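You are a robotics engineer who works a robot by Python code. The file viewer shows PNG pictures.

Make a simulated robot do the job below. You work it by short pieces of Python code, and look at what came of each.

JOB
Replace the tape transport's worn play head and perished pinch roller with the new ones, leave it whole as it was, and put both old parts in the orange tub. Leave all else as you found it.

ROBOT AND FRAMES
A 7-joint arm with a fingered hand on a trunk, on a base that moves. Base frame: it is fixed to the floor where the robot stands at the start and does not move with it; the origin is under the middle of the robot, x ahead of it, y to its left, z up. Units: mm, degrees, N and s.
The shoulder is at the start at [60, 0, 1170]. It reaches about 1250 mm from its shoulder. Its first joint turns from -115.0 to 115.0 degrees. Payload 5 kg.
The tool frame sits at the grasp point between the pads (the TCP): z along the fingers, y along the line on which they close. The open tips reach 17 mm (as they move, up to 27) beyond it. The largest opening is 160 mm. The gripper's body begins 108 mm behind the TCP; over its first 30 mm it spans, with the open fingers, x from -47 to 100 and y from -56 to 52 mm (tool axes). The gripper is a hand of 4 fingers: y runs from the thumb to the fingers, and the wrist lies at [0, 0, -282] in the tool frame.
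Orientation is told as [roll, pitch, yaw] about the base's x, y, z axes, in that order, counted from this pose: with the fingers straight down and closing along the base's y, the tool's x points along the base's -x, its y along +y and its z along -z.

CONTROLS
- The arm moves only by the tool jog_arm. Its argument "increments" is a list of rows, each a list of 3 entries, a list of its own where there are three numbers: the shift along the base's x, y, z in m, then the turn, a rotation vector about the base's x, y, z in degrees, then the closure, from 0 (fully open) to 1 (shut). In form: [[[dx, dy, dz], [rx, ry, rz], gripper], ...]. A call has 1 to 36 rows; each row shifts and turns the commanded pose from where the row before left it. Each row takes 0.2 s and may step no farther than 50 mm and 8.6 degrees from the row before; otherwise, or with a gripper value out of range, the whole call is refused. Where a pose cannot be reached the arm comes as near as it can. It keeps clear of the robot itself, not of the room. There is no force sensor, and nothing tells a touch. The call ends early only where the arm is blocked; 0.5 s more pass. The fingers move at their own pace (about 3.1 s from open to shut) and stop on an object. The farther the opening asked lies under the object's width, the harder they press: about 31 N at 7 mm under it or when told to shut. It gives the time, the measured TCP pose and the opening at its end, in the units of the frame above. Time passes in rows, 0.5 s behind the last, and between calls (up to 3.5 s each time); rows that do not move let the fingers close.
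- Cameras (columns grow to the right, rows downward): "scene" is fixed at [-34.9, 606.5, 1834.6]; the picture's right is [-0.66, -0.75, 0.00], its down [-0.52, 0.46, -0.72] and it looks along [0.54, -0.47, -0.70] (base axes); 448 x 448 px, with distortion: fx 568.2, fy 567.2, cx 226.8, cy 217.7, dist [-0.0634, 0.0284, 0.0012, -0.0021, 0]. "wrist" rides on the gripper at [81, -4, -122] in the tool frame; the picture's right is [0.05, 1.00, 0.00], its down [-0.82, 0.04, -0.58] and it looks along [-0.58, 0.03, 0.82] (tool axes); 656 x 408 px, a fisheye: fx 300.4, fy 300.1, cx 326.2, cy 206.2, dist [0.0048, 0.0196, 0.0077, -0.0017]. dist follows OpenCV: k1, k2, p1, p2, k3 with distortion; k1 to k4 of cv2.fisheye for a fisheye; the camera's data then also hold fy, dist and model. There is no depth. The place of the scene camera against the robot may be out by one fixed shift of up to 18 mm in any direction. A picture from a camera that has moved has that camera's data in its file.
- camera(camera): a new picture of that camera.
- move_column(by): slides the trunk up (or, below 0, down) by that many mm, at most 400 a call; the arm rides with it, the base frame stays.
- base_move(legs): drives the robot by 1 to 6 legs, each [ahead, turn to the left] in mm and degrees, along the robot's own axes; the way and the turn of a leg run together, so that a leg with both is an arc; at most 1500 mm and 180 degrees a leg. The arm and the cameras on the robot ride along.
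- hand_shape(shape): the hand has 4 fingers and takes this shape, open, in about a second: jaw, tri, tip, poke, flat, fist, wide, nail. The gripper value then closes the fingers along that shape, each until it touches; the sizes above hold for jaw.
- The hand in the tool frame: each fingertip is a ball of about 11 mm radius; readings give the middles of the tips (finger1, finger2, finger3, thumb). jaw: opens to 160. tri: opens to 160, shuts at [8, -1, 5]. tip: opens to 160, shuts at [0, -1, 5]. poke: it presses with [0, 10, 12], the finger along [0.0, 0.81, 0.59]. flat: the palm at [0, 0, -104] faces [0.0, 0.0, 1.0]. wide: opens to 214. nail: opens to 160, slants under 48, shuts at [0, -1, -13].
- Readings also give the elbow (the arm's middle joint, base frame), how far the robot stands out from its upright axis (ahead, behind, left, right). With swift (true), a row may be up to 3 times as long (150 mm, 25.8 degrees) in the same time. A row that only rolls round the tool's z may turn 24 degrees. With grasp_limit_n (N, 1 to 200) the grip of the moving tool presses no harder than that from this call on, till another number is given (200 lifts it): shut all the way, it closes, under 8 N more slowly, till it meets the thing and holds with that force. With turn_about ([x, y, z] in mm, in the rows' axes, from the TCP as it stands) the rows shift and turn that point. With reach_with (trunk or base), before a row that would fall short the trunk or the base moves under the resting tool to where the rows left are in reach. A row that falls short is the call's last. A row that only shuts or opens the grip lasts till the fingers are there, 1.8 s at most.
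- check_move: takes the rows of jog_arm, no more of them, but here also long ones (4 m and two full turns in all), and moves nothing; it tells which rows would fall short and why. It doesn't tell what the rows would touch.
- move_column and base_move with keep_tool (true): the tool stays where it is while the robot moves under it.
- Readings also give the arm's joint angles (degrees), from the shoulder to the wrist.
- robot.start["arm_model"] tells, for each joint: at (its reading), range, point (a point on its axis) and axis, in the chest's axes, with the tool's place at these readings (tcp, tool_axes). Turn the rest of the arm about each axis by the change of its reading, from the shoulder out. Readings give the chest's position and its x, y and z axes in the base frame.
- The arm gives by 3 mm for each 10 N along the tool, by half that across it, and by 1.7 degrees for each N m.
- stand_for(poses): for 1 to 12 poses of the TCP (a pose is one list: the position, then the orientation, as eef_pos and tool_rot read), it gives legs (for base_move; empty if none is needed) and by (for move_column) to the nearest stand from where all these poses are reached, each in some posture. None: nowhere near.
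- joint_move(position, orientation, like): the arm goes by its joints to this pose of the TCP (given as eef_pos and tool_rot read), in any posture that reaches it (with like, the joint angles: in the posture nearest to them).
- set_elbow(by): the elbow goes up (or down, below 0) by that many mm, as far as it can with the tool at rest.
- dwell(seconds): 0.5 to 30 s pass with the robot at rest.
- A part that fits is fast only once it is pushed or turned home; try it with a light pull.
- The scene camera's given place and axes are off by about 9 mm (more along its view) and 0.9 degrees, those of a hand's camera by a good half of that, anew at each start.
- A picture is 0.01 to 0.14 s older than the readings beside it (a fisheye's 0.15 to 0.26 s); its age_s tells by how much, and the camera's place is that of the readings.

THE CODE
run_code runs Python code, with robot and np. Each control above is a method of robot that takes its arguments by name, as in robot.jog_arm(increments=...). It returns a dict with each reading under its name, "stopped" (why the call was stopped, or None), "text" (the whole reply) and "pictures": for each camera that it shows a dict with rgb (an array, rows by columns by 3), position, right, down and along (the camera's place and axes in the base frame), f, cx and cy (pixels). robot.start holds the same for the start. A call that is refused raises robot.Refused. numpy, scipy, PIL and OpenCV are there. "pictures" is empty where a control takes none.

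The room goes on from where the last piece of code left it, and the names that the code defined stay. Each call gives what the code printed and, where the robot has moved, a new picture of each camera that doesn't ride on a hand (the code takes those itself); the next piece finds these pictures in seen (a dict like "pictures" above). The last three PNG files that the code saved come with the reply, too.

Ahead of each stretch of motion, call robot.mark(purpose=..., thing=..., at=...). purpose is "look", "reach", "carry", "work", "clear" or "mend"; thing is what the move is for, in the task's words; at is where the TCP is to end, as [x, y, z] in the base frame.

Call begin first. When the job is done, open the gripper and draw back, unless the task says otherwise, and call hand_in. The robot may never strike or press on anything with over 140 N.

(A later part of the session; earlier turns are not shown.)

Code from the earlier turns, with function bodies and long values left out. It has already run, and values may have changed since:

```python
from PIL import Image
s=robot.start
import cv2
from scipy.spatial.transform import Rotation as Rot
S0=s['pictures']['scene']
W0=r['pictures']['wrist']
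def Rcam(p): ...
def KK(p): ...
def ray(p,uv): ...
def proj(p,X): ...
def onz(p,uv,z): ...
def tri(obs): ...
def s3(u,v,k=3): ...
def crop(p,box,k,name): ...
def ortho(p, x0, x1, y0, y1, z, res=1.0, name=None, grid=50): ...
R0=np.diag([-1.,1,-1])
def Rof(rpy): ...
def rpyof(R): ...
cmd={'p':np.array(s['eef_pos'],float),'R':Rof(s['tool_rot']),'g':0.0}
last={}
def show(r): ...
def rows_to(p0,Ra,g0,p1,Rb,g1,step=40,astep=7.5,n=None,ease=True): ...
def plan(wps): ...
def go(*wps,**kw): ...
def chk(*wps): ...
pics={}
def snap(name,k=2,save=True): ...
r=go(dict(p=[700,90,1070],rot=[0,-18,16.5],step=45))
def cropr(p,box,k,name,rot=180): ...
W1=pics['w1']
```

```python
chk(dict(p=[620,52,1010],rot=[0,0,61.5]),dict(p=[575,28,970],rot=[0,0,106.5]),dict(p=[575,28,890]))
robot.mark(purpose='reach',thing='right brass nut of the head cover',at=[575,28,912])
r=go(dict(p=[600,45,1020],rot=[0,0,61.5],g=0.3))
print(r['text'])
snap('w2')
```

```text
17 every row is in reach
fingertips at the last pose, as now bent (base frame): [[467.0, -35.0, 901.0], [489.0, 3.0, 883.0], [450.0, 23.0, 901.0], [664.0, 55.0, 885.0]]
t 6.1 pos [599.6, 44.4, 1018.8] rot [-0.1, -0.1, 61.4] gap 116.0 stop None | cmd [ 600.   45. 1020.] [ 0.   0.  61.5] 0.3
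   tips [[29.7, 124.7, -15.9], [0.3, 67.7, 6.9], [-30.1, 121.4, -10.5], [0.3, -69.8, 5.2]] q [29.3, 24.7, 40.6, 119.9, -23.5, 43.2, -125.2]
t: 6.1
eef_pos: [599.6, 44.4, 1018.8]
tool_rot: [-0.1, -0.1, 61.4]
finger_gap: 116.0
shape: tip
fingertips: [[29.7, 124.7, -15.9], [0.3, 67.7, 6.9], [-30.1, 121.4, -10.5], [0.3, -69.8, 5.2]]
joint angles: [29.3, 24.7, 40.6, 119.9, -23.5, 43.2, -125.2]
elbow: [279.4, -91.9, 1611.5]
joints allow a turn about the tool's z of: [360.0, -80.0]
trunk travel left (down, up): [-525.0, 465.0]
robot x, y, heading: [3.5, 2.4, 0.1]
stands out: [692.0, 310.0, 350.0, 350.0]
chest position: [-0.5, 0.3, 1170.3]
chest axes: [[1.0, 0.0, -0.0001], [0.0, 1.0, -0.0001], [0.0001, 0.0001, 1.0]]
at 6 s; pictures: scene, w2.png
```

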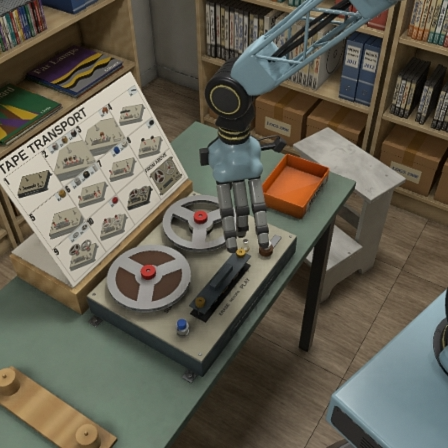

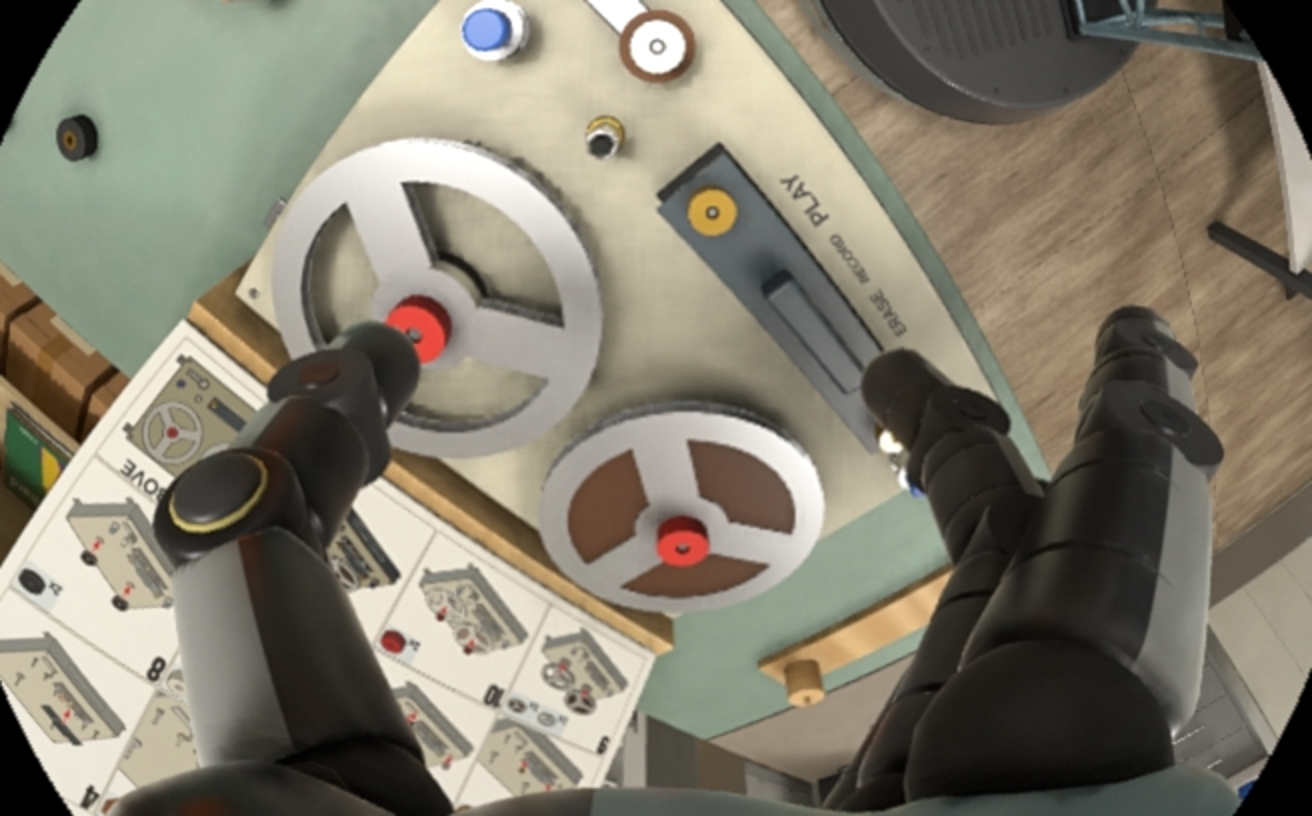

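```python
rr=robot.camera(camera='wrist'); print(rr.keys(), rr['text'])
r=go(dict(p=[575,28,962],rot=[0,0,106.5],g=0.66))
print(r['text'])
snap('w3')
```

```text
dict_keys(['stopped', 'text', 'taken', 'pictures']) taken
t 8.1 pos [575.7, 28.0, 960.3] rot [0.1, 0.1, 106.4] gap 51.9 stop None | cmd [575.  28. 962.] [  0.    0.  106.5] 0.66
   tips [[29.8, 124.3, -14.1], [0.4, 33.7, 5.7], [-30.3, 118.3, -10.0], [-0.5, -40.8, 3.7]] q [36.1, 31.3, 47.1, 125.0, -37.5, 38.9, -159.0]
t: 8.1
eef_pos: [575.7, 28.0, 960.3]
tool_rot: [0.1, 0.1, 106.4]
finger_gap: 51.9
shape: tip
fingertips: [[29.8, 124.3, -14.1], [0.4, 33.7, 5.7], [-30.3, 118.3, -10.0], [-0.5, -40.8, 3.7]]
joint angles: [36.1, 31.3, 47.1, 125.0, -37.5, 38.9, -159.0]
elbow: [306.7, -140.8, 1581.4]
joints allow a turn about the tool's z of: [360.0, -40.0]
trunk travel left (down, up): [-525.0, 465.0]
robot x, y, heading: [3.5, 2.4, 0.1]
stands out: [664.0, 310.0, 350.0, 350.0]
chest position: [-0.5, 0.2, 1170.3]
chest axes: [[1.0, 0.0, -0.0001], [0.0, 1.0, 0.0], [0.0001, 0.0, 1.0]]
at 8 s; pictures: scene, w3.png
```

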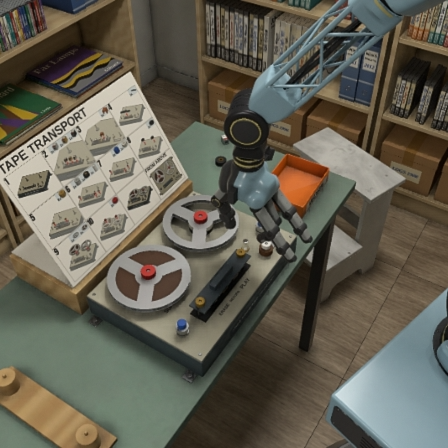

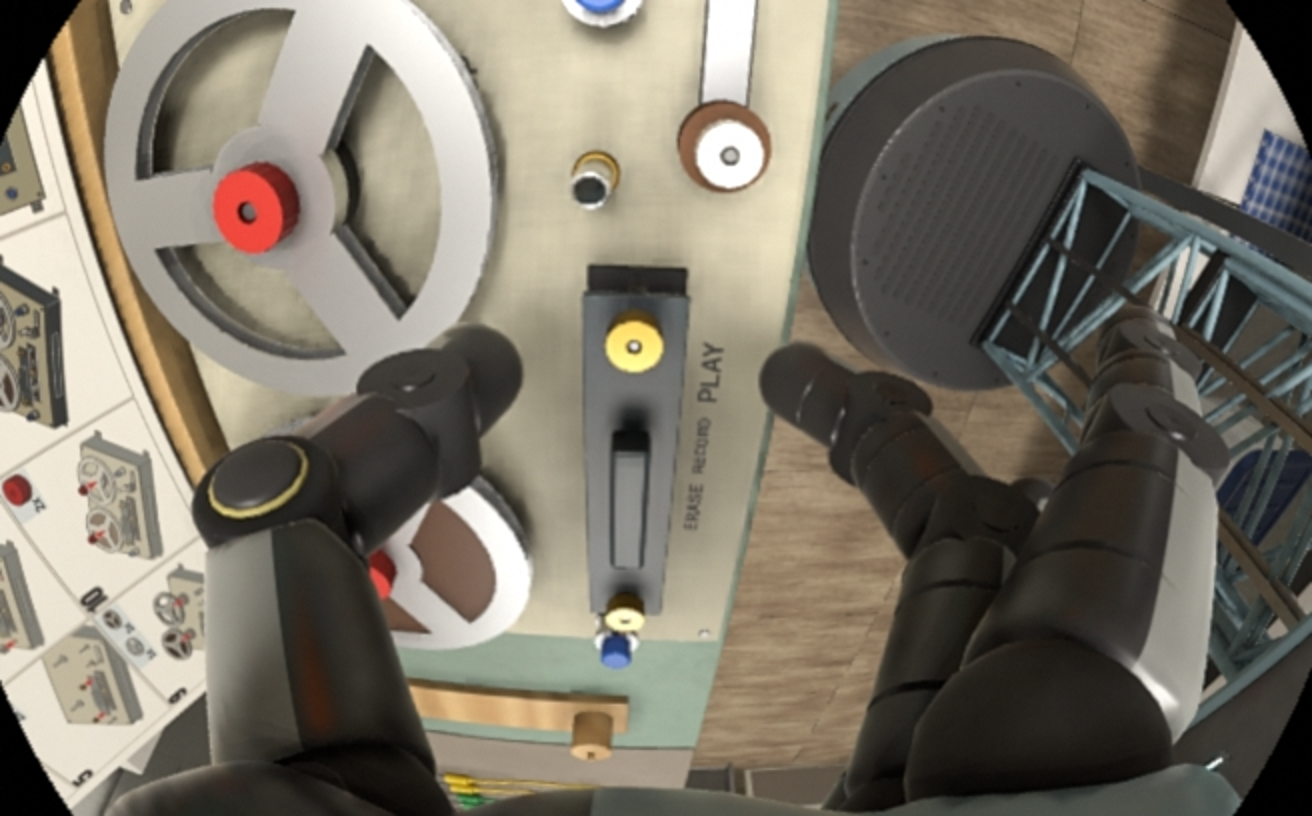

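```python
pics['S0']=S0
obs={}
def addobs(pic,k,**d):
    for n,uv in d.items(): obs[(pic,n)]=np.array(s3(*uv,k))
addobs('w0',2,white=(1223,278),nutR=(1287,313),blueR=(1163,347),redR=(1189,470),scFR=(1123,239),roller=(844,575),tc=(607,242),tfc=(732,675),caps=(1221,329))
addobs('w1',2,redR=(533,104),redL=(936,141),scBR=(414,203),scBL=(992,242),roller=(228,237),peg=(1191,294))
addobs('w2',2,white=(657,46),nutR=(712,212),redR=(413,335),redL=(682,548),scBR=(253,293),blueR=(485,29),caps=(601,145),roller=(69,139),peg=(806,697))
addobs('w3',2,white=(730,155),nutR=(634,346),redR=(248,211),scBR=(126,6),scFL=(704,633),nutL=(625,620),caps=(591,190),blueL=(615,657),peg=(591,753))
addobs('S0',3,white=(799,730),nutR=(722,755),nutL=(600,902),redR=(601,646),redL=(444,811),blueR=(785,662),blueL=(545,967),scFR=(871,709),scFL=(600,1063),scBL=(282,883),scBR=(583,582),roller=(662,477),tc=(1065,543),tfc=(588,366),caps=(737,723))
def montage(keys,name,h=12,k=8,cols=8):
    tiles=[]
    for key in keys:
        uv=obs[key]; im=pics[key[0]]['rgb']; N=2*h*k
        M=np.array([[1/k,0,uv[0]-(N/2)/k],[0,1/k,uv[1]-(N/2)/k]])
        t=cv2.warpAffine(im,M,(N,N),flags=cv2.INTER_CUBIC|cv2.WARP_INVERSE_MAP)
        c=N//2
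        for a,b in [((c-30,c),(c-12,c)),((c+12,c),(c+30,c)),((c,c-30),(c,c-12)),((c,c+12),(c,c+30))]: cv2.line(t,a,b,(0,255,0),1)
        t[c-1:c+1,c-1:c+1]=(255,0,255)
        cv2.putText(t,key[0]+' '+key[1],(2,14),0,0.5,(0,255,255),1); tiles.append(t)
    while len(tiles)%cols: tiles.append(np.zeros_like(tiles[0]))
    Image.fromarray(np.vstack([np.hstack(tiles[i:i+cols]) for i in range(0,len(tiles),cols)])).save(name)
montage([k for k in obs if k[0]!='S0'],'a.png',cols=7)
montage([k for k in obs if k[0]=='S0'],'b.png',cols=5)
for n in ['w0','w1','w2','w3']:
    p=pics[n]; print(n,p['R'].T@(p['position']-p['tcp']), np.round(p['R'].T@Rcam(p),4).tolist())
```

```text
w0 [  80.8   -5.  -121.7] [[0.0511, -0.8155, -0.5765], [0.9987, 0.0414, 0.03], [-0.0006, -0.5773, 0.8165]]
w1 [  81.41036032   -5.14301097 -121.70551619] [[0.0529, -0.815, -0.5769], [0.9986, 0.0429, 0.0308], [-0.0003, -0.5777, 0.8163]]
w2 [  80.62336098   -4.65435448 -123.63296748] [[0.0524, -0.8167, -0.5746], [0.9986, 0.0431, 0.0297], [0.0006, -0.5755, 0.8179]]
w3 [  80.77543903   -4.32345062 -123.76694318] [[0.0541, -0.815, -0.5769], [0.9985, 0.0445, 0.0307], [0.0006, -0.5777, 0.8161]]
at 8 s; pictures: a.png, b.png
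```

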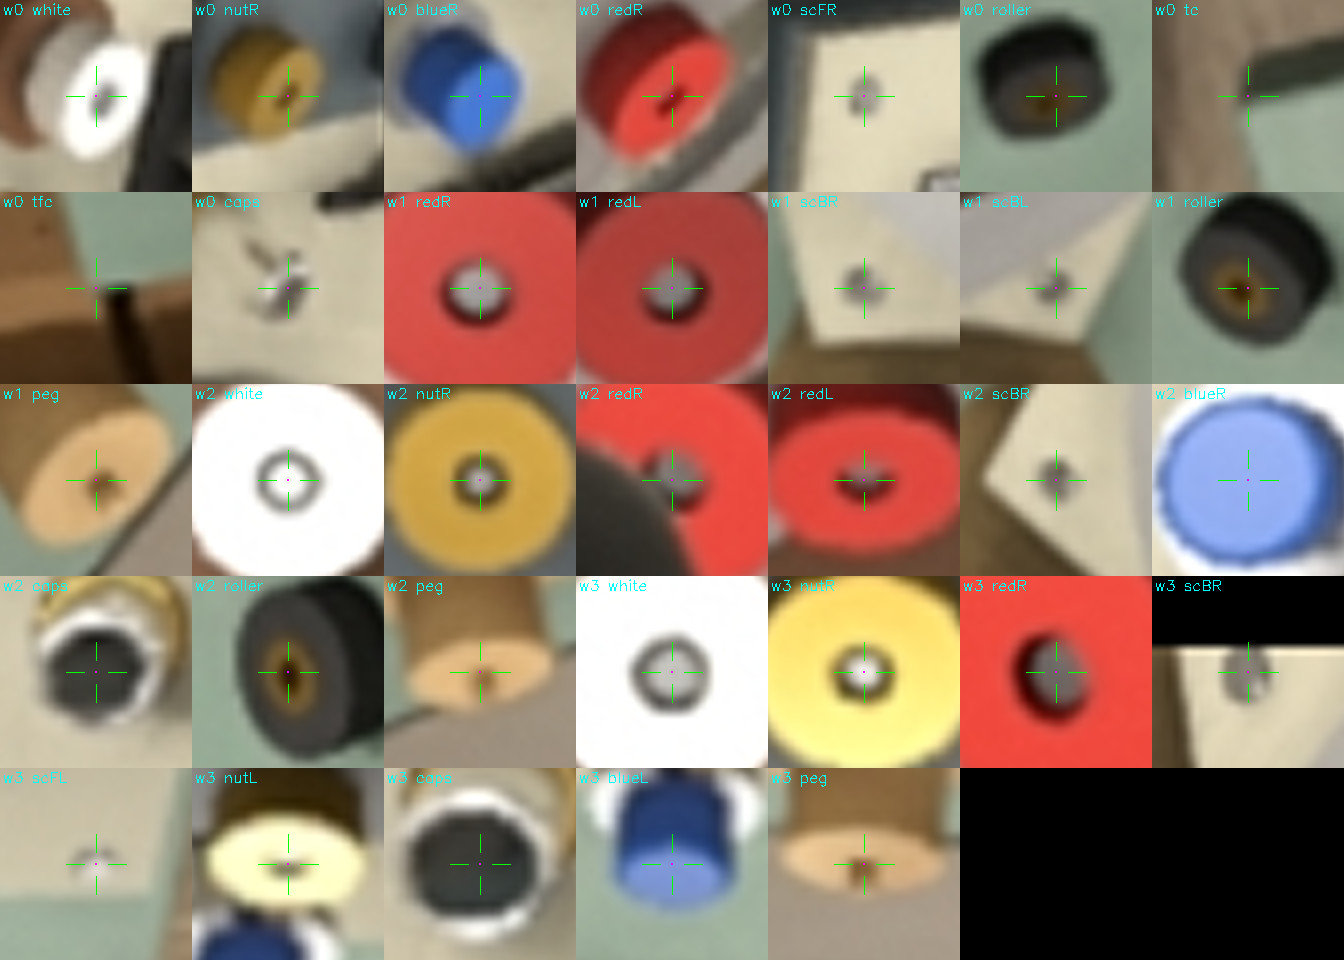

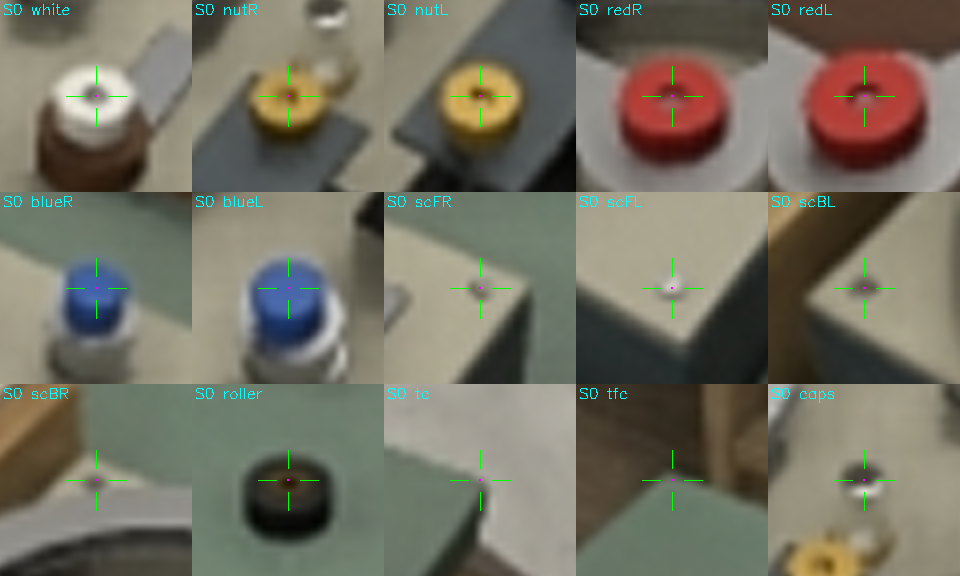

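```python
CP=np.array([80.8,-5.0,-121.7]); CR=pics['w0']['R'].T@Rcam(pics['w0'])
def toolof(p):
    U,_,Vt=np.linalg.svd(Rcam(p)@CR.T); R=U@Vt
    return p['position']-R@CP,R
for n in ['w1','w2','w3']:
    t,R=toolof(pics[n]); print(n,np.round(t,1),np.round(rpyof(R),2),pics[n]['tcp'],pics[n]['age_s'])
for i in range(3):
    p=robot.camera(camera='wrist')['pictures']['wrist']; t,R=toolof(p); print(np.round(t,2),np.round(rpyof(R),2),p['age_s'])
pics['w3b']=dict(p)
def track(a,b,uv):
    A=cv2.cvtColor(pics[a]['rgb'],cv2.COLOR_RGB2GRAY);B=cv2.cvtColor(pics[b]['rgb'],cv2.COLOR_RGB2GRAY)
    q,st,e=cv2.calcOpticalFlowPyrLK(A,B,np.float32(uv).reshape(-1,1,2),None,winSize=(21,21),maxLevel=2)
    return q.reshape(-1,2)
ks=[k for k in obs if k[0]=='w3']; q=track('w3','w3b',[obs[k] for k in ks]); print(np.round(q-np.array([obs[k] for k in ks]),2))
```

```text
w1 [ 701.4   91.5 1072.6] [ -0.15 -18.03  16.6 ] [ 701.9   91.7 1072.7] 0.203
w2 [ 599.3   44.5 1020.5] [-1.700e-01  3.000e-02  6.147e+01] [ 599.6   44.4 1018.8] 0.221
w3 [574.9  27.9 962.4] [3.0000e-02 6.0000e-02 1.0657e+02] [575.7  28.  960.3] 0.228
[574.94  27.87 962.41] [3.0000e-02 6.0000e-02 1.0657e+02] 0.228
[574.94  27.87 962.41] [3.0000e-02 6.0000e-02 1.0657e+02] 0.228
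[574.94  27.87 962.41] [3.0000e-02 6.0000e-02 1.0657e+02] 0.228
[[ 0.    0.  ]
 [-0.    0.03]
 [ 0.01 -0.01]
 [ 0.07  0.09]
 [-0.32 -0.14]
 [ 0.03  0.02]
 [-0.04  0.  ]
 [ 0.01  0.05]
 [-0.    0.07]]
at 8 s; pictures: none, as the robot has not moved
```

```python
from scipy.optimize import least_squares
def adj(key,dx,dy): obs[key]=obs[key]+np.array([dx,dy])/8
adj(('w0','white'),6,3); adj(('w0','roller'),-8,2); adj(('w0','tc'),-2,3); adj(('w0','caps'),1,3); adj(('w0','blueR'),0,5); adj(('w0','scFR'),1,-1)
adj(('w1','redR'),-2,4); adj(('w1','redL'),3,3); adj(('w1','roller'),-8,0); adj(('w1','peg'),2,3); adj(('w1','scBR'),-1,-1); adj(('w1','scBL'),-2,0)
adj(('w2','white'),1,1); adj(('w2','nutR'),1,1); adj(('w2','redR'),1,1); adj(('w2','blueR'),-8,0); adj(('w2','roller'),1,3); adj(('w2','peg'),1,3); adj(('w2','redL'),1,1)
adj(('w3','white'),-1,2); adj(('w3','nutR'),0,2); adj(('w3','redR'),-4,4); adj(('w3','scBR'),-1,2); adj(('w3','caps'),-7,0); adj(('w3','blueL'),2,9); adj(('w3','nutL'),-1,0); adj(('w3','peg'),-1,3)
adj(('S0','redR'),1,0);adj(('S0','redL'),1,2);adj(('S0','blueR'),0,-2);adj(('S0','tc'),4,3);adj(('S0','blueL'),0,-1)
CP=np.array([80.9,-4.5,-121.7])
def corr(p,d,local=True):
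    q=dict(p); R=Rcam(p)
    q['position']=p['position']+R@d[:3]; R2=R@Rot.from_rotvec(d[3:6],degrees=True).as_matrix()
    q['right'],q['down'],q['along']=R2[:,0],R2[:,1],R2[:,2]; return q
cal={'w':np.zeros(6),'s':np.zeros(6)}; PT={}; per={}
extra=[]
def wcam(p,dw,dv=None):
    q=corr(p,dw)
    if dv is not None:
        t,R=toolof(p); dR=Rot.from_rotvec(dv[3:],degrees=True).as_matrix(); c=t-R[:,2]*200
        q['position']=c+dR@(q['position']-c)+dv[:3]
        for a in ['right','down','along']: q[a]=dR@q[a]
    return q
def BA(verbose=True,sv=(0.4,0.08)):
    names=sorted({k[1] for k in obs if sum(1 for j in obs if j[1]==k[1])>=2}); views=sorted({k[0] for k in obs if k[0][0]!='S'})
    X0=[PT[n] if n in PT else tri([(pics[k[0]],obs[k]) for k in obs if k[1]==n])[0] for n in names]
    x0=np.r_[cal['w'],cal['s'],np.zeros(6*len(views)),np.ravel(X0)]
    byv={v:[k for k in obs if k[0]==v and k[1] in names] for v in {k[0] for k in obs}}
    def f(x,full=False):
        dw,ds=x[:6],x[6:12]; dv=dict(zip(views,x[12:12+6*len(views)].reshape(-1,6))); X=dict(zip(names,x[12+6*len(views):].reshape(-1,3)))
        res=[dw[:3]/4,dw[3:]/0.5,ds[:3]/12,ds[3:]/0.9]; out={}
        for v,ks in byv.items():
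            if not ks: continue
            q=corr(pics[v],ds) if v[0]=='S' else wcam(pics[v],dw,dv[v])
            e=proj(q,[X[k[1]] for k in ks]).reshape(-1,2)-np.array([obs[k] for k in ks]); res.append(e.ravel()/0.3)
            for k,ee in zip(ks,e): out[k]=ee
        for v in views: res+= [dv[v][:3]/sv[0],dv[v][3:]/sv[1]]
        for g in extra: res.append(np.atleast_1d(g(X,dw)))
        return (out,X,dv) if full else np.concatenate(res)
    so=least_squares(f,x0,loss='soft_l1',f_scale=2.0); out,X,dv=f(so.x,True)
    cov=np.linalg.inv(so.jac.T@so.jac); sd=np.sqrt(np.diag(cov))
    cal['w'],cal['s']=so.x[:6],so.x[6:12]; PT.update(X); per.update(dv)
    print('wrist',np.round(cal['w'],2),'sd',np.round(sd[:6],2),'tool shift',np.round(CR@cal['w'][:3],2)); print('scene',np.round(cal['s'],2)); print('rms',np.sqrt(np.mean(np.array(list(out.values()))**2)))
    print('bad',{k:np.round(e,1).tolist() for k,e in out.items() if np.abs(e).max()>0.7})
    if verbose:
        for i,n in enumerate(names): print(n,np.round(X[n],1),np.round(sd[12+6*len(views)+3*i:][:3],1))
        for v in views: print(v,np.round(dv[v],2))
def C(n): return corr(pics[n],cal['s']) if n[0]=='S' else wcam(pics[n],cal['w'],per.get(n))
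BA()
def drawtips(n,name,box=(180,130,480,260),k=5):
    p=pics[n]; q=wcam(p,cal['w']); t,R=toolof(p)
    im=np.array(Image.fromarray(p['rgb']).crop(box).resize(((box[2]-box[0])*k,(box[3]-box[1])*k),Image.BICUBIC))
    im=np.clip(255*(im/255.)**0.6,0,255).astype(np.uint8)
    for tp in p['tips']:
        c=t+R@np.array(tp); d=c-q['position']; d/=np.linalg.norm(d); a=np.cross(d,[1,0,0.1]);a/=np.linalg.norm(a);b=np.cross(d,a)
        th=np.linspace(0,6.283,60); uv=proj(q,c+11*(np.outer(np.cos(th),a)+np.outer(np.sin(th),b)))
        for u in (uv-box[:2]+.5)*k-.5: cv2.circle(im,(int(round(u[0])),int(round(u[1]))),1,(255,0,0),-1)
    Image.fromarray(im).save(name)
drawtips('w3','a.png'); drawtips('w2','b.png')
```

```text
wrist [ 2.75  3.97 -2.34  0.    0.11  0.05] sd [0.87 2.36 2.67 0.13 0.13 0.15] tool shift [-1.75  2.84 -4.2 ]
scene [-4.33  8.01  3.51 -0.34 -0.28  0.07]
rms 10.361045039486486
bad {('w2', 'peg'): [0.5, 5.2], ('w1', 'peg'): [0.1, -1.1], ('w3', 'peg'): [-101.4, -0.4]}
blueL [516.7 253.6 898.7] [1.5 1.3 3.9]
blueR [620.  -61.1 897.9] [0.8 0.7 3.9]
caps [602.3   5.5 889.4] [0.9 0.7 3.9]
nutL [527.8 198.  909.1] [1.3 1.1 3.8]
nutR [571.9  47.5 909.1] [0.9 0.7 3.8]
peg [652.4 480.1 906.9] [2.7 8.2 5.8]
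redL [664.6 227.7 904.2] [1.5 1.2 3.8]
redR [720.5  39.1 905.2] [1.2 0.8 3.9]
roller [ 932.3 -202.9  816.5] [1.5 1.5 4.3]
scBL [717.8 336.7 863.1] [1.9 1.6 4. ]
scBR [824.  -22.9 863.9] [1.7 1.1 4.2]
scFL [455.2 259.5 862.5] [1.5 1.3 4. ]
scFR [ 561.9 -100.8  862.2] [0.8 0.9 4. ]
tc [ 626.1 -432.5  800.8] [1.5 1.2 5.2]
tfc [1139.1 -279.5  803. ] [2.8 2.1 4.7]
white [563.2 -21.9 893.4] [0.8 0.6 3.9]
w0 [-0.01 -0.04 -0.06 -0.04 -0.    0.07]
w1 [-0.11  0.11 -0.16 -0.03  0.06  0.05]
w2 [ 0.35  0.    0.04  0.26 -0.04  0.02]
w3 [-0.21 -0.07  0.18 -0.09 -0.02 -0.28]
at 8 s; pictures: a.png, b.png
```

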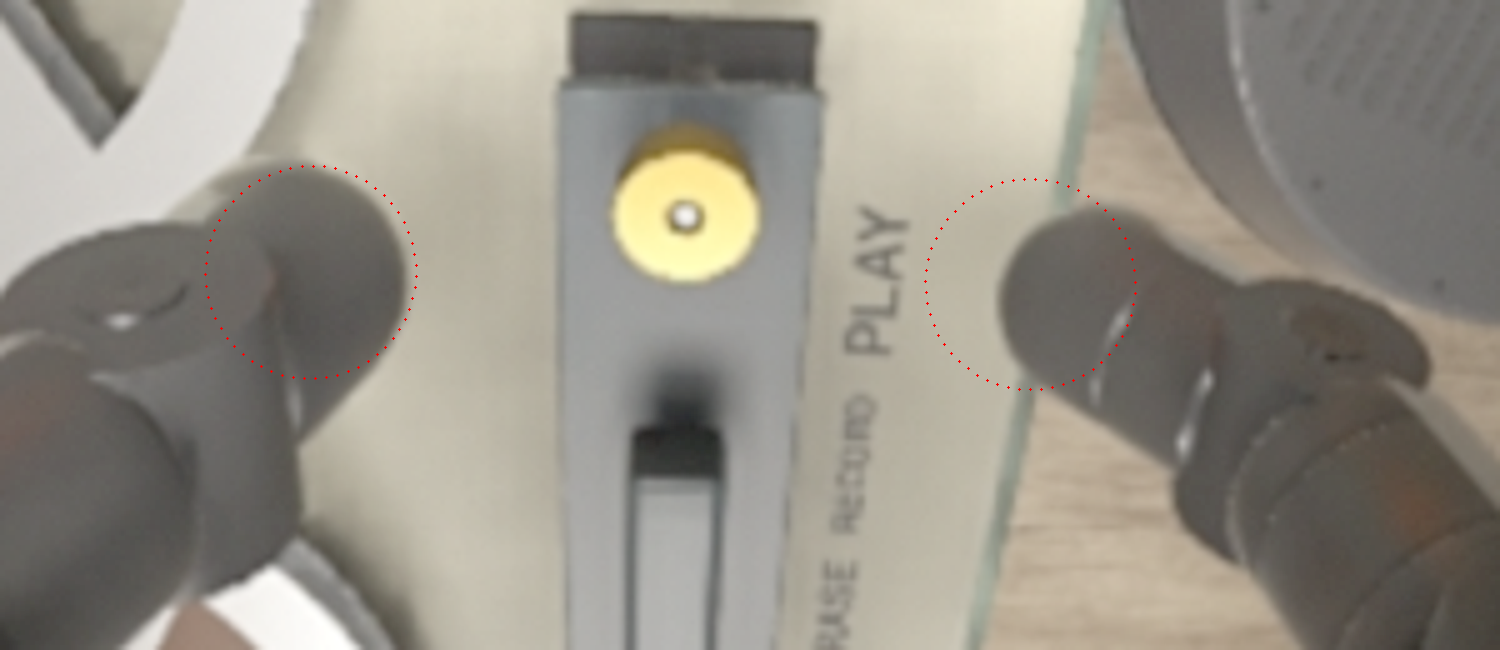

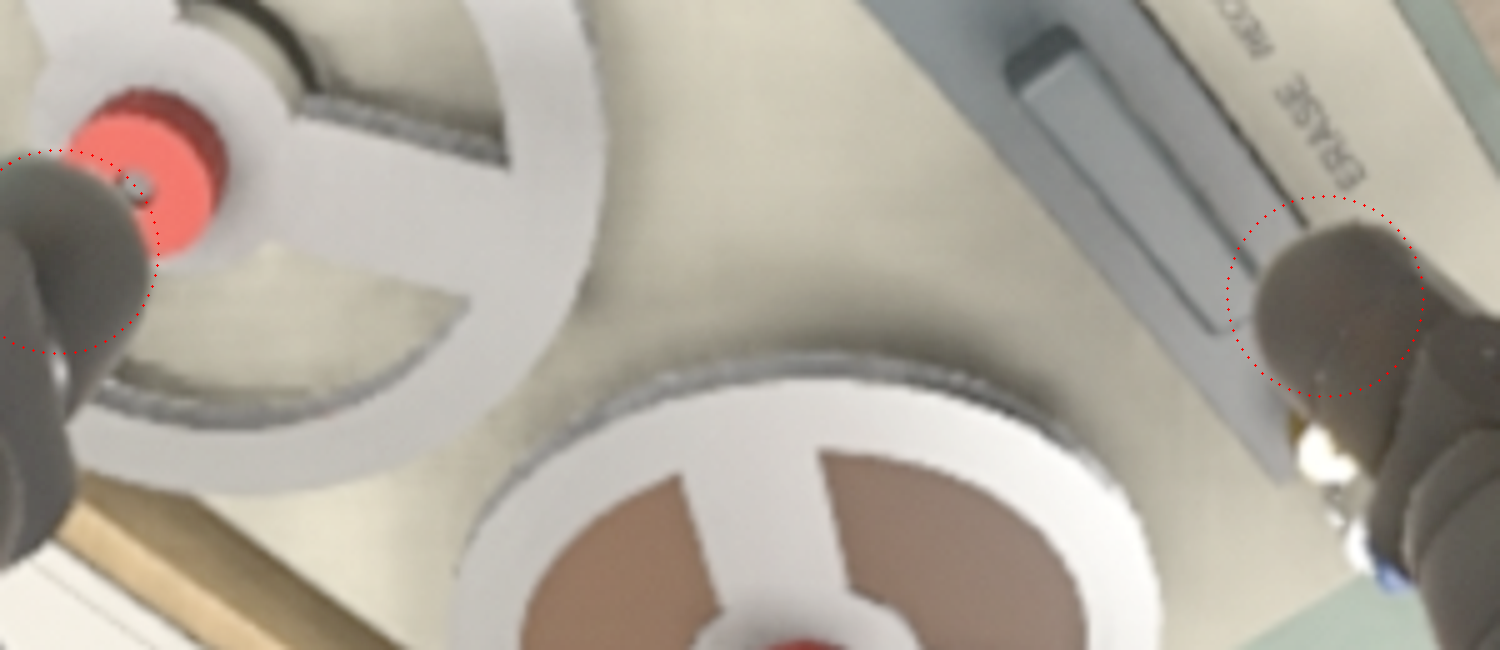

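```python
for k in [k for k in obs if k[1]=='peg']: del obs[k]
PT.pop('peg')
BA()
pics['w3b']['tips']=pics['w3']['tips']
drawtips('w3b','a.png'); drawtips('w1','b.png',box=(100,130,600,260),k=3);drawtips('w0','c.png',box=(100,110,600,260),k=3) if pics['w0'].setdefault('tips',s['fingertips']) else 0
```

```text
wrist [ 3.65  5.32 -3.91 -0.02  0.12 -0.07] sd [0.88 2.39 2.68 0.13 0.13 0.14] tool shift [-1.9   3.75 -6.26]
scene [-1.74  7.21 -0.03 -0.32 -0.38 -0.07]
rms 0.15628910330946702
bad {}
blueL [514.8 253.6 901.1] [1.4 1.3 3.9]
blueR [619.4 -60.9 900.5] [0.8 0.7 3.9]
caps [601.6   5.6 891.9] [0.9 0.7 3.9]
nutL [526.2 197.9 911.5] [1.3 1.1 3.8]
nutR [571.   47.4 911.5] [0.9 0.7 3.9]
redL [663.8 228.2 905.9] [1.4 1.1 3.9]
redR [719.6  39.6 907.7] [1.1 0.8 3.9]
roller [ 931.4 -201.9  819.7] [1.5 1.5 4.2]
scBL [717.  337.3 864.8] [1.9 1.6 4.1]
scBR [822.5 -22.  867.3] [1.7 1.  4.2]
scFL [453.2 259.2 864.9] [1.5 1.3 4. ]
scFR [ 561.5 -100.9  865. ] [0.8 0.9 4. ]
tc [ 625.9 -431.5  804.8] [1.5 1.2 5.1]
tfc [1138.9 -277.7  805.8] [2.8 2.1 4.6]
white [562.7 -22.  895.8] [0.8 0.6 3.9]
w0 [-0.04 -0.06  0.01 -0.02 -0.02  0.08]
w1 [-0.15 -0.01 -0.14  0.    0.07 -0.02]
w2 [ 0.37  0.34 -0.22  0.12 -0.03  0.04]
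w3 [-0.14 -0.26  0.38 -0.06 -0.02 -0.1 ]
at 8 s; pictures: a.png, b.png, c.png
```

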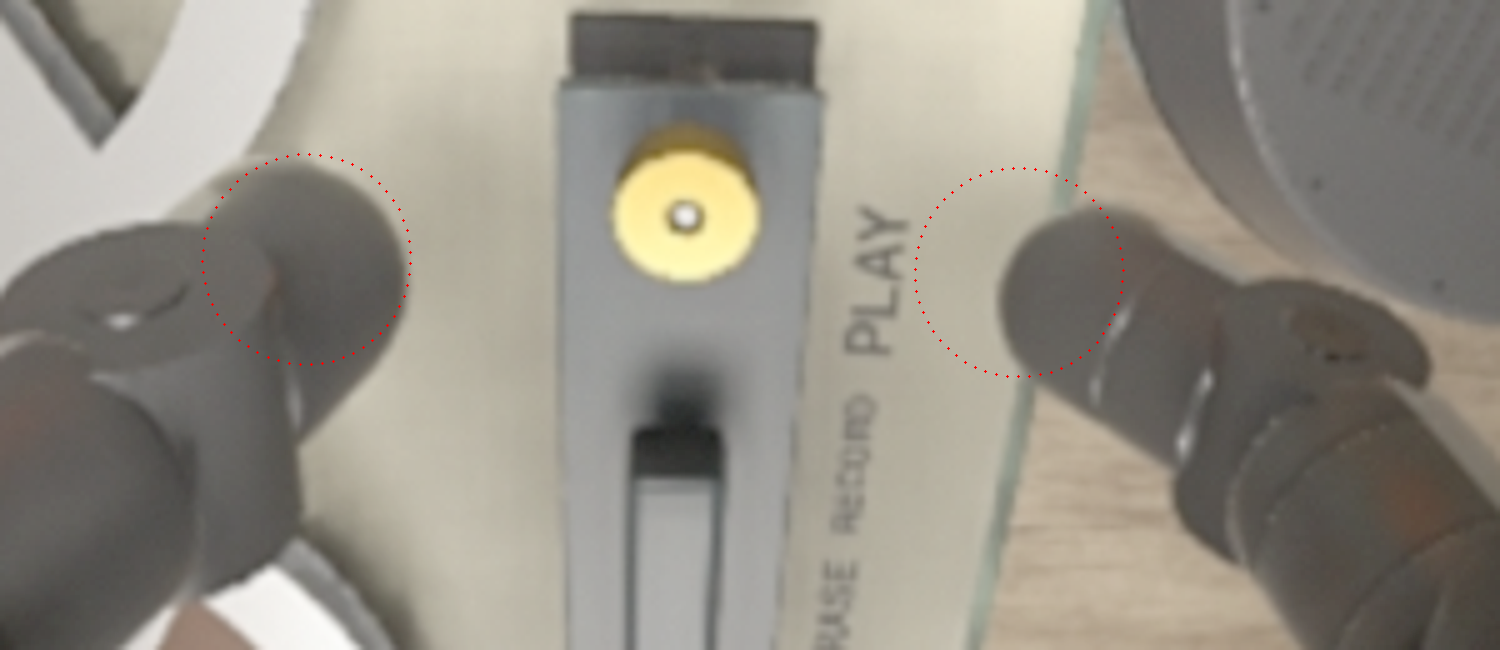

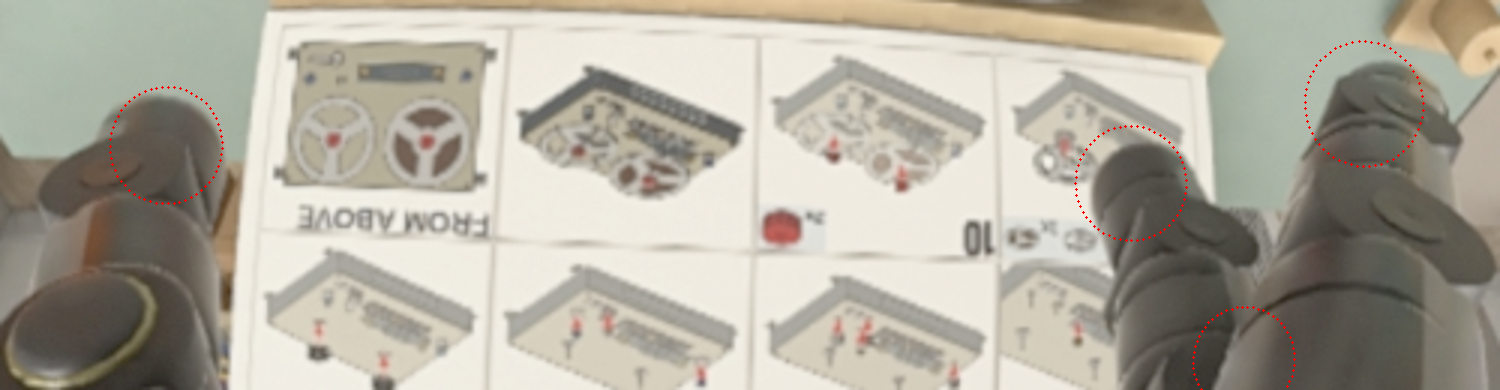

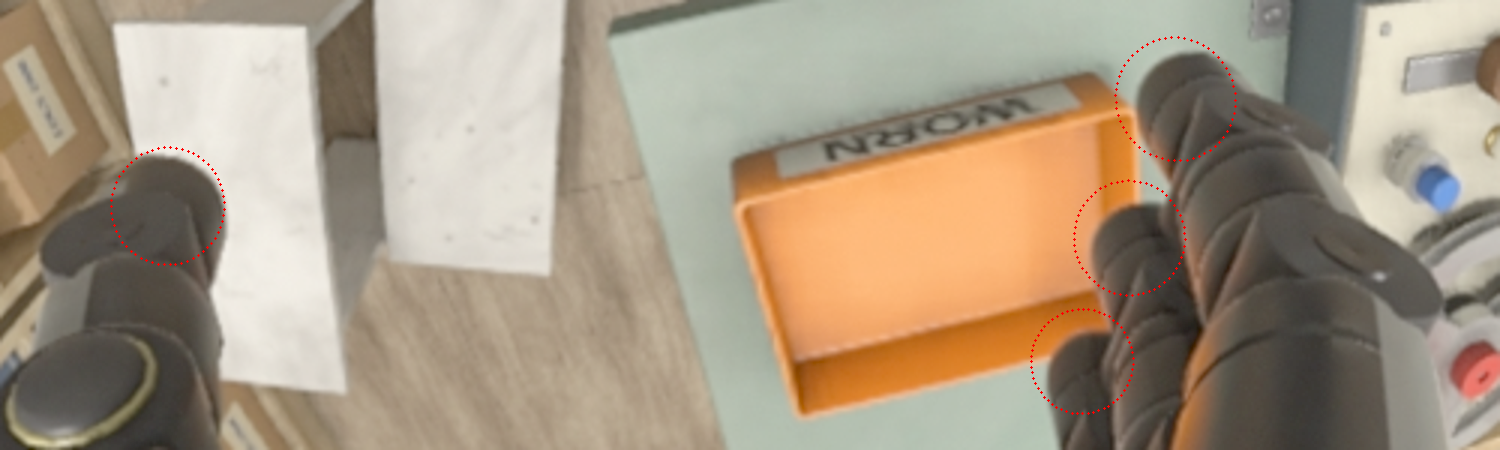

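```python
def tipcon(n,i,uv,sd=1.5):
    p=pics[n]; t,R=toolof(p); c=t+R@np.array(p['tips'][i])
    return lambda X,dw:(proj(wcam(p,dw),c)-np.array(uv))/sd
extra[:]=[tipcon('w3',3,(180+302.5/5-.5,130+270.5/5-.5)),tipcon('w1',3,(100+165.5/3-.5,130+152.5/3-.5))]
extra.append(lambda X,dw:(np.array([X[n][2] for n in ['scFR','scBR','scBL']])-X['scFL'][2])/0.3)
extra.append(lambda X,dw:[(X['nutL'][2]-X['nutR'][2])/0.2,(X['redL'][2]-X['redR'][2])/0.3,(X['blueL'][2]-X['blueR'][2])/0.4])
BA()
def setdeck():
    global DO,DU,DV,DY
    d=PT['nutL']-PT['nutR']; DY=np.degrees(np.arctan2(-d[0],d[1])); DO=(PT['nutL']+PT['nutR'])/2; DO[2]=0
    DU=np.array([np.cos(np.radians(DY)),np.sin(np.radians(DY)),0]); DV=np.array([-DU[1],DU[0],0])
setdeck()
def D(u,v,z): return DO+u*DU+v*DV+np.array([0,0,z])
def toD(P): P=np.array(P,float); return np.array([(P-DO)@DU,(P-DO)@DV,P[2]])
print(DY,DO)
for n in PT: print(n,np.round(toD(PT[n]),1))
def view(n,center,half=40,k=10,name='a.png',shapes=(),gamma=1.0,ret=False):
    q=C(n); c=np.round(proj(q,center)).astype(int); hx,hy=(half,half) if np.isscalar(half) else half
    box=(c[0]-hx,c[1]-hy,c[0]+hx,c[1]+hy)
    im=np.array(Image.fromarray(pics[n]['rgb']).crop(box).resize((2*hx*k,2*hy*k),Image.BICUBIC))
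    im=np.clip(255*(im/255.)**gamma,0,255).astype(np.uint8)
    for sh in shapes:
        uv=(proj(q,sh).reshape(-1,2)-box[:2]+.5)*k-.5
        for u in uv: cv2.circle(im,(int(round(u[0])),int(round(u[1]))),1,(255,0,255),-1)
    cv2.putText(im,'%s box %d,%d k%d'%(n,box[0],box[1],k),(2,14),0,0.5,(0,255,255),1)
    if ret: return im
    Image.fromarray(im).save(name)
def circ(c,r,n=40): th=np.linspace(0,2*np.pi,n,endpoint=False); return np.array(c)+r*np.c_[np.cos(th),np.sin(th),0*th]
def rect(c,a,b,yaw=None,sp=1.5):
    yaw=DY if yaw is None else yaw; U=np.array([np.cos(np.radians(yaw)),np.sin(np.radians(yaw)),0]);V=np.array([-U[1],U[0],0])
    cs=[np.array(c)+i*a/2*U+j*b/2*V for i,j in [(-1,-1),(1,-1),(1,1),(-1,1),(-1,-1)]]
    return np.vstack([np.linspace(cs[i],cs[i+1],max(2,int(np.linalg.norm(cs[i]-cs[i+1])/sp))) for i in range(4)])
def dz(z): return np.array([0,0,z])
def save(name,*ims): 
    h=max(i.shape[0] for i in ims); Image.fromarray(np.hstack([np.pad(i,((0,h-i.shape[0]),(0,0),(0,0))) for i in ims])).save(name)
zt=PT['nutR'][2]
sh=[circ(PT['nutR'],9),circ(PT['nutR']-dz(12),9),rect(D(0,0,zt-12),32,182),rect(D(0,0,zt+2),10,70)]
save('a.png',view('w3',D(0,-40,zt),(40,70),7,shapes=sh,ret=True),view('w2',D(0,-40,zt),(70,70),7,shapes=sh,ret=True))
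save('b.png',view('w0',PT['nutR'],(30,30),12,shapes=sh,ret=True),view('S0',D(0,0,zt),(45,45),8,shapes=sh,ret=True))
```

```text
wrist [ 3.44  4.18 -2.78 -0.01  0.12  0.01] sd [0.64 0.66 1.01 0.11 0.11 0.11] tool shift [-1.63  3.52 -4.69]
scene [-1.12  5.61  0.05 -0.44 -0.41 -0.03]
rms 0.1749662659505494
bad {}
blueL [515.2 253.6 899.2] [1.  1.2 1.4]
blueR [619.3 -61.1 899. ] [0.6 0.6 1.4]
caps [601.7   5.4 890.2] [0.6 0.6 1.4]
nutL [526.5 197.8 909.8] [0.9 1.1 1.4]
nutR [571.2  47.3 909.8] [0.6 0.6 1.4]
redL [663.9 227.8 905. ] [0.9 1.  1.4]
redR [720.3  39.6 905.2] [0.8 0.6 1.3]
roller [ 931.8 -202.4  817.2] [1.4 0.9 1.8]
scBL [717.5 337.4 863.4] [1.3 1.4 1.4]
scBR [824.3 -22.4 863.5] [1.2 0.7 1.4]
scFL [453.6 259.2 863.4] [1.1 1.2 1.4]
scFR [ 561.4 -101.   863.3] [0.7 0.7 1.4]
tc [ 625.7 -431.9  802.1] [1.2 0.9 2.7]
tfc [1140.  -278.4  802.9] [2.6 1.3 2.5]
white [562.7 -22.1 894.1] [0.6 0.5 1.4]
w0 [-0.05 -0.06 -0.05 -0.05  0.01  0.07]
w1 [-0.14  0.01 -0.13  0.    0.06 -0.01]
w2 [ 0.43  0.25 -0.12  0.16 -0.03  0.05]
w3 [-0.2  -0.19  0.33 -0.06 -0.   -0.12]
16.525076870320554 [548.85174663 122.53625551   0.        ]
blueL [  5.  135.3 899.2]
blueR [  15.4 -196.1  899. ]
caps [  17.3 -127.3  890.2]
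nutL [  0.   78.5 909.8]
nutR [  0.  -78.5 909.8]
redL [140.3  68.2 905. ]
redR [ 140.7 -128.3  905.2]
roller [ 274.7 -420.4  817.2]
scBL [222.8 158.1 863.4]
scBR [ 222.9 -217.3  863.5]
scFL [-52.5 158.1 863.4]
scFR [ -51.6 -217.9  863.3]
tc [ -84.  -553.4  802.1]
tfc [ 452.7 -552.5  802.9]
white [ -27.9 -142.6  894.1]
at 8 s; pictures: a.png, b.png
```

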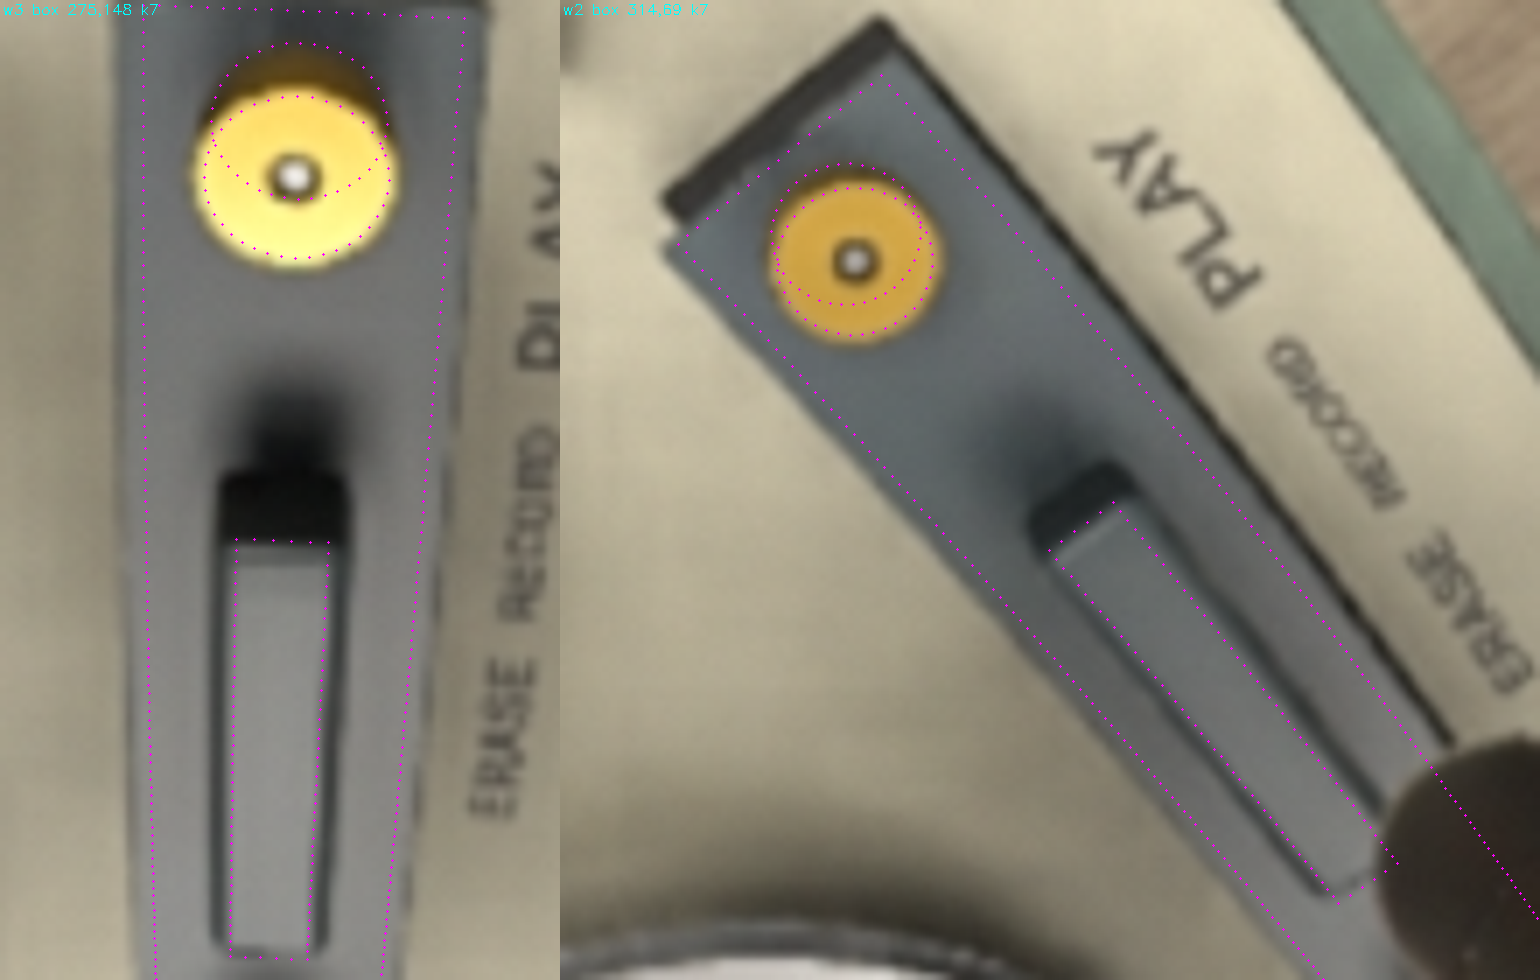

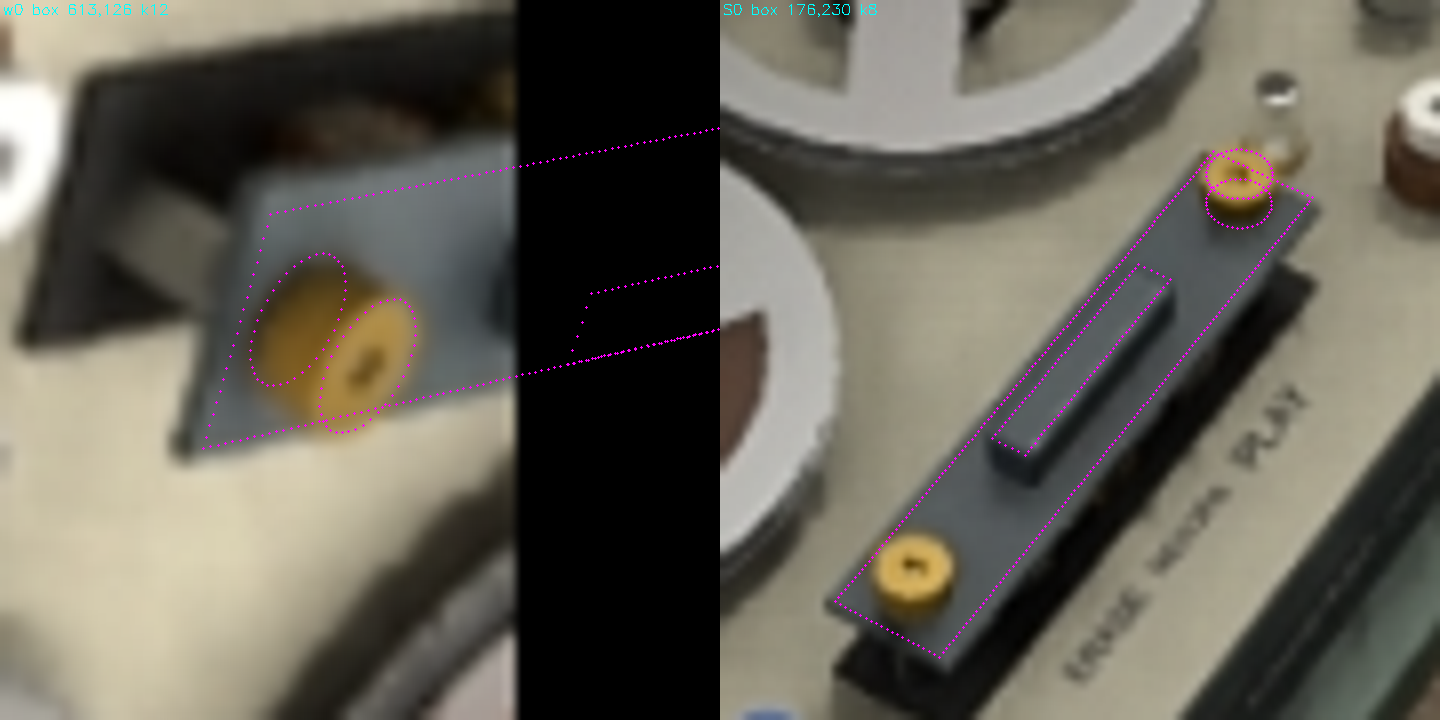

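```python
ims=[]
for h in [10,12]:
    sh=[circ(PT['nutR'],10),circ(PT['nutR']-dz(h),10),rect(D(0,0,zt-h),38,184),circ(PT['nutL'],10),circ(PT['nutL']-dz(h),10)]
    ims.append(np.hstack([view('w3',PT['nutR']-dz(5),(30,30),7,shapes=sh,ret=True,gamma=0.7),view('w3',PT['nutL']-dz(5),(20,20),10,shapes=sh,ret=True,gamma=0.7).repeat(1,0)[np.r_[0:400,380:400]],view('w0',PT['nutR']-dz(5),(15,15),14,shapes=sh,ret=True,gamma=0.7),view('S0',PT['nutL']-dz(5),(10,15),14,shapes=sh,ret=True,gamma=0.7)]))
Image.fromarray(np.vstack(ims)).save('a.png')
```

```text
at 8 s; pictures: a.png
```

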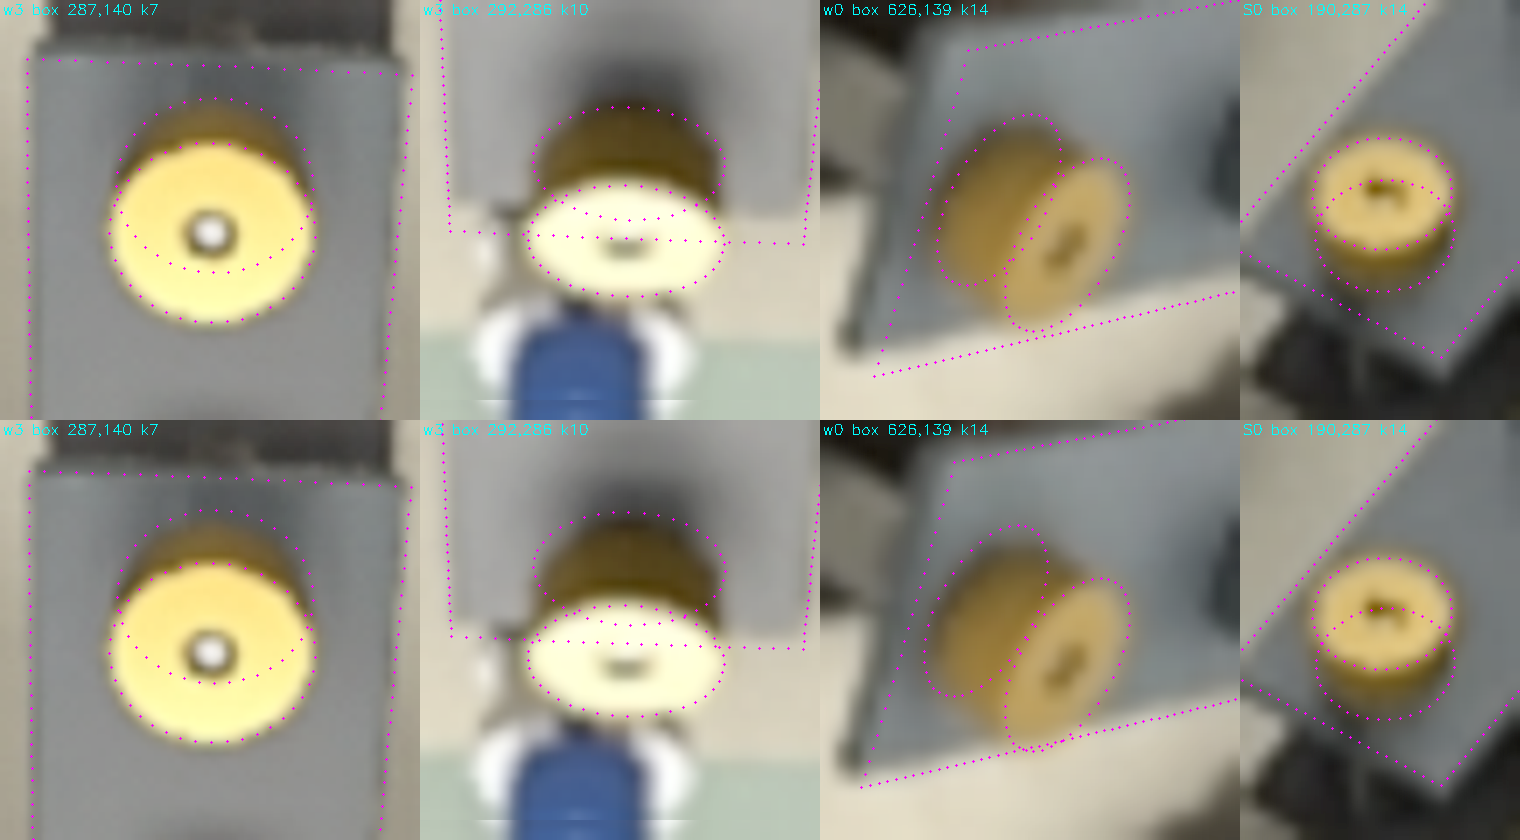

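```python
YA=106.5
def snap(name,k=2,save=True):
    r=robot.camera(camera='wrist'); p=dict(r['pictures']['wrist']); t,R=toolof(p); p['tcp']=t; p['R']=R; p['tips']=last.get('fingertips'); p['gap']=last['finger_gap']; p['cmd']=cmd['p'].copy()
    pics[name]=p; print(name,'tool',np.round(t,2),np.round(rpyof(R),2),'err',np.round(t-cmd['p'],2))
    if save: Image.fromarray(p['rgb']).resize((656*k,408*k),Image.BICUBIC).save(name+'.png')
    return p
r=go(dict(p=[571.2,47.3,934],g=0.76,n=4))
snap('w4')
sh=[circ(PT['nutR'],10),circ(PT['nutR'],2.5,12),rect(D(0,0,zt-13),36,184),circ(PT['white'],3,12),circ(PT['nutL'],10),rect(D(0,0,zt+2),10,70)]
view('w4',PT['nutR'],(110,100),6,'a.png',sh)
drawtips('w4','b.png')
```

```text
t 9.6 pos [572.2, 48.4, 933.0] rot [0.1, 0.1, 106.3] gap 36.9 stop None | cmd [571.2  47.3 934. ] [  0.    0.  106.5] 0.76
   tips [[30.8, 125.0, -15.1], [0.1, 29.6, 7.0], [-29.7, 125.2, -14.8], [-0.3, -31.6, 4.0]] q [31.4, 33.5, 44.0, 125.7, -40.8, 36.1, -154.0]
w4 tool [572.3   47.25 934.26] [-5.0000e-02  1.7000e-01  1.0635e+02] err [ 1.1  -0.05  0.26]
at 10 s; pictures: scene, w4.png, a.png, b.png
```

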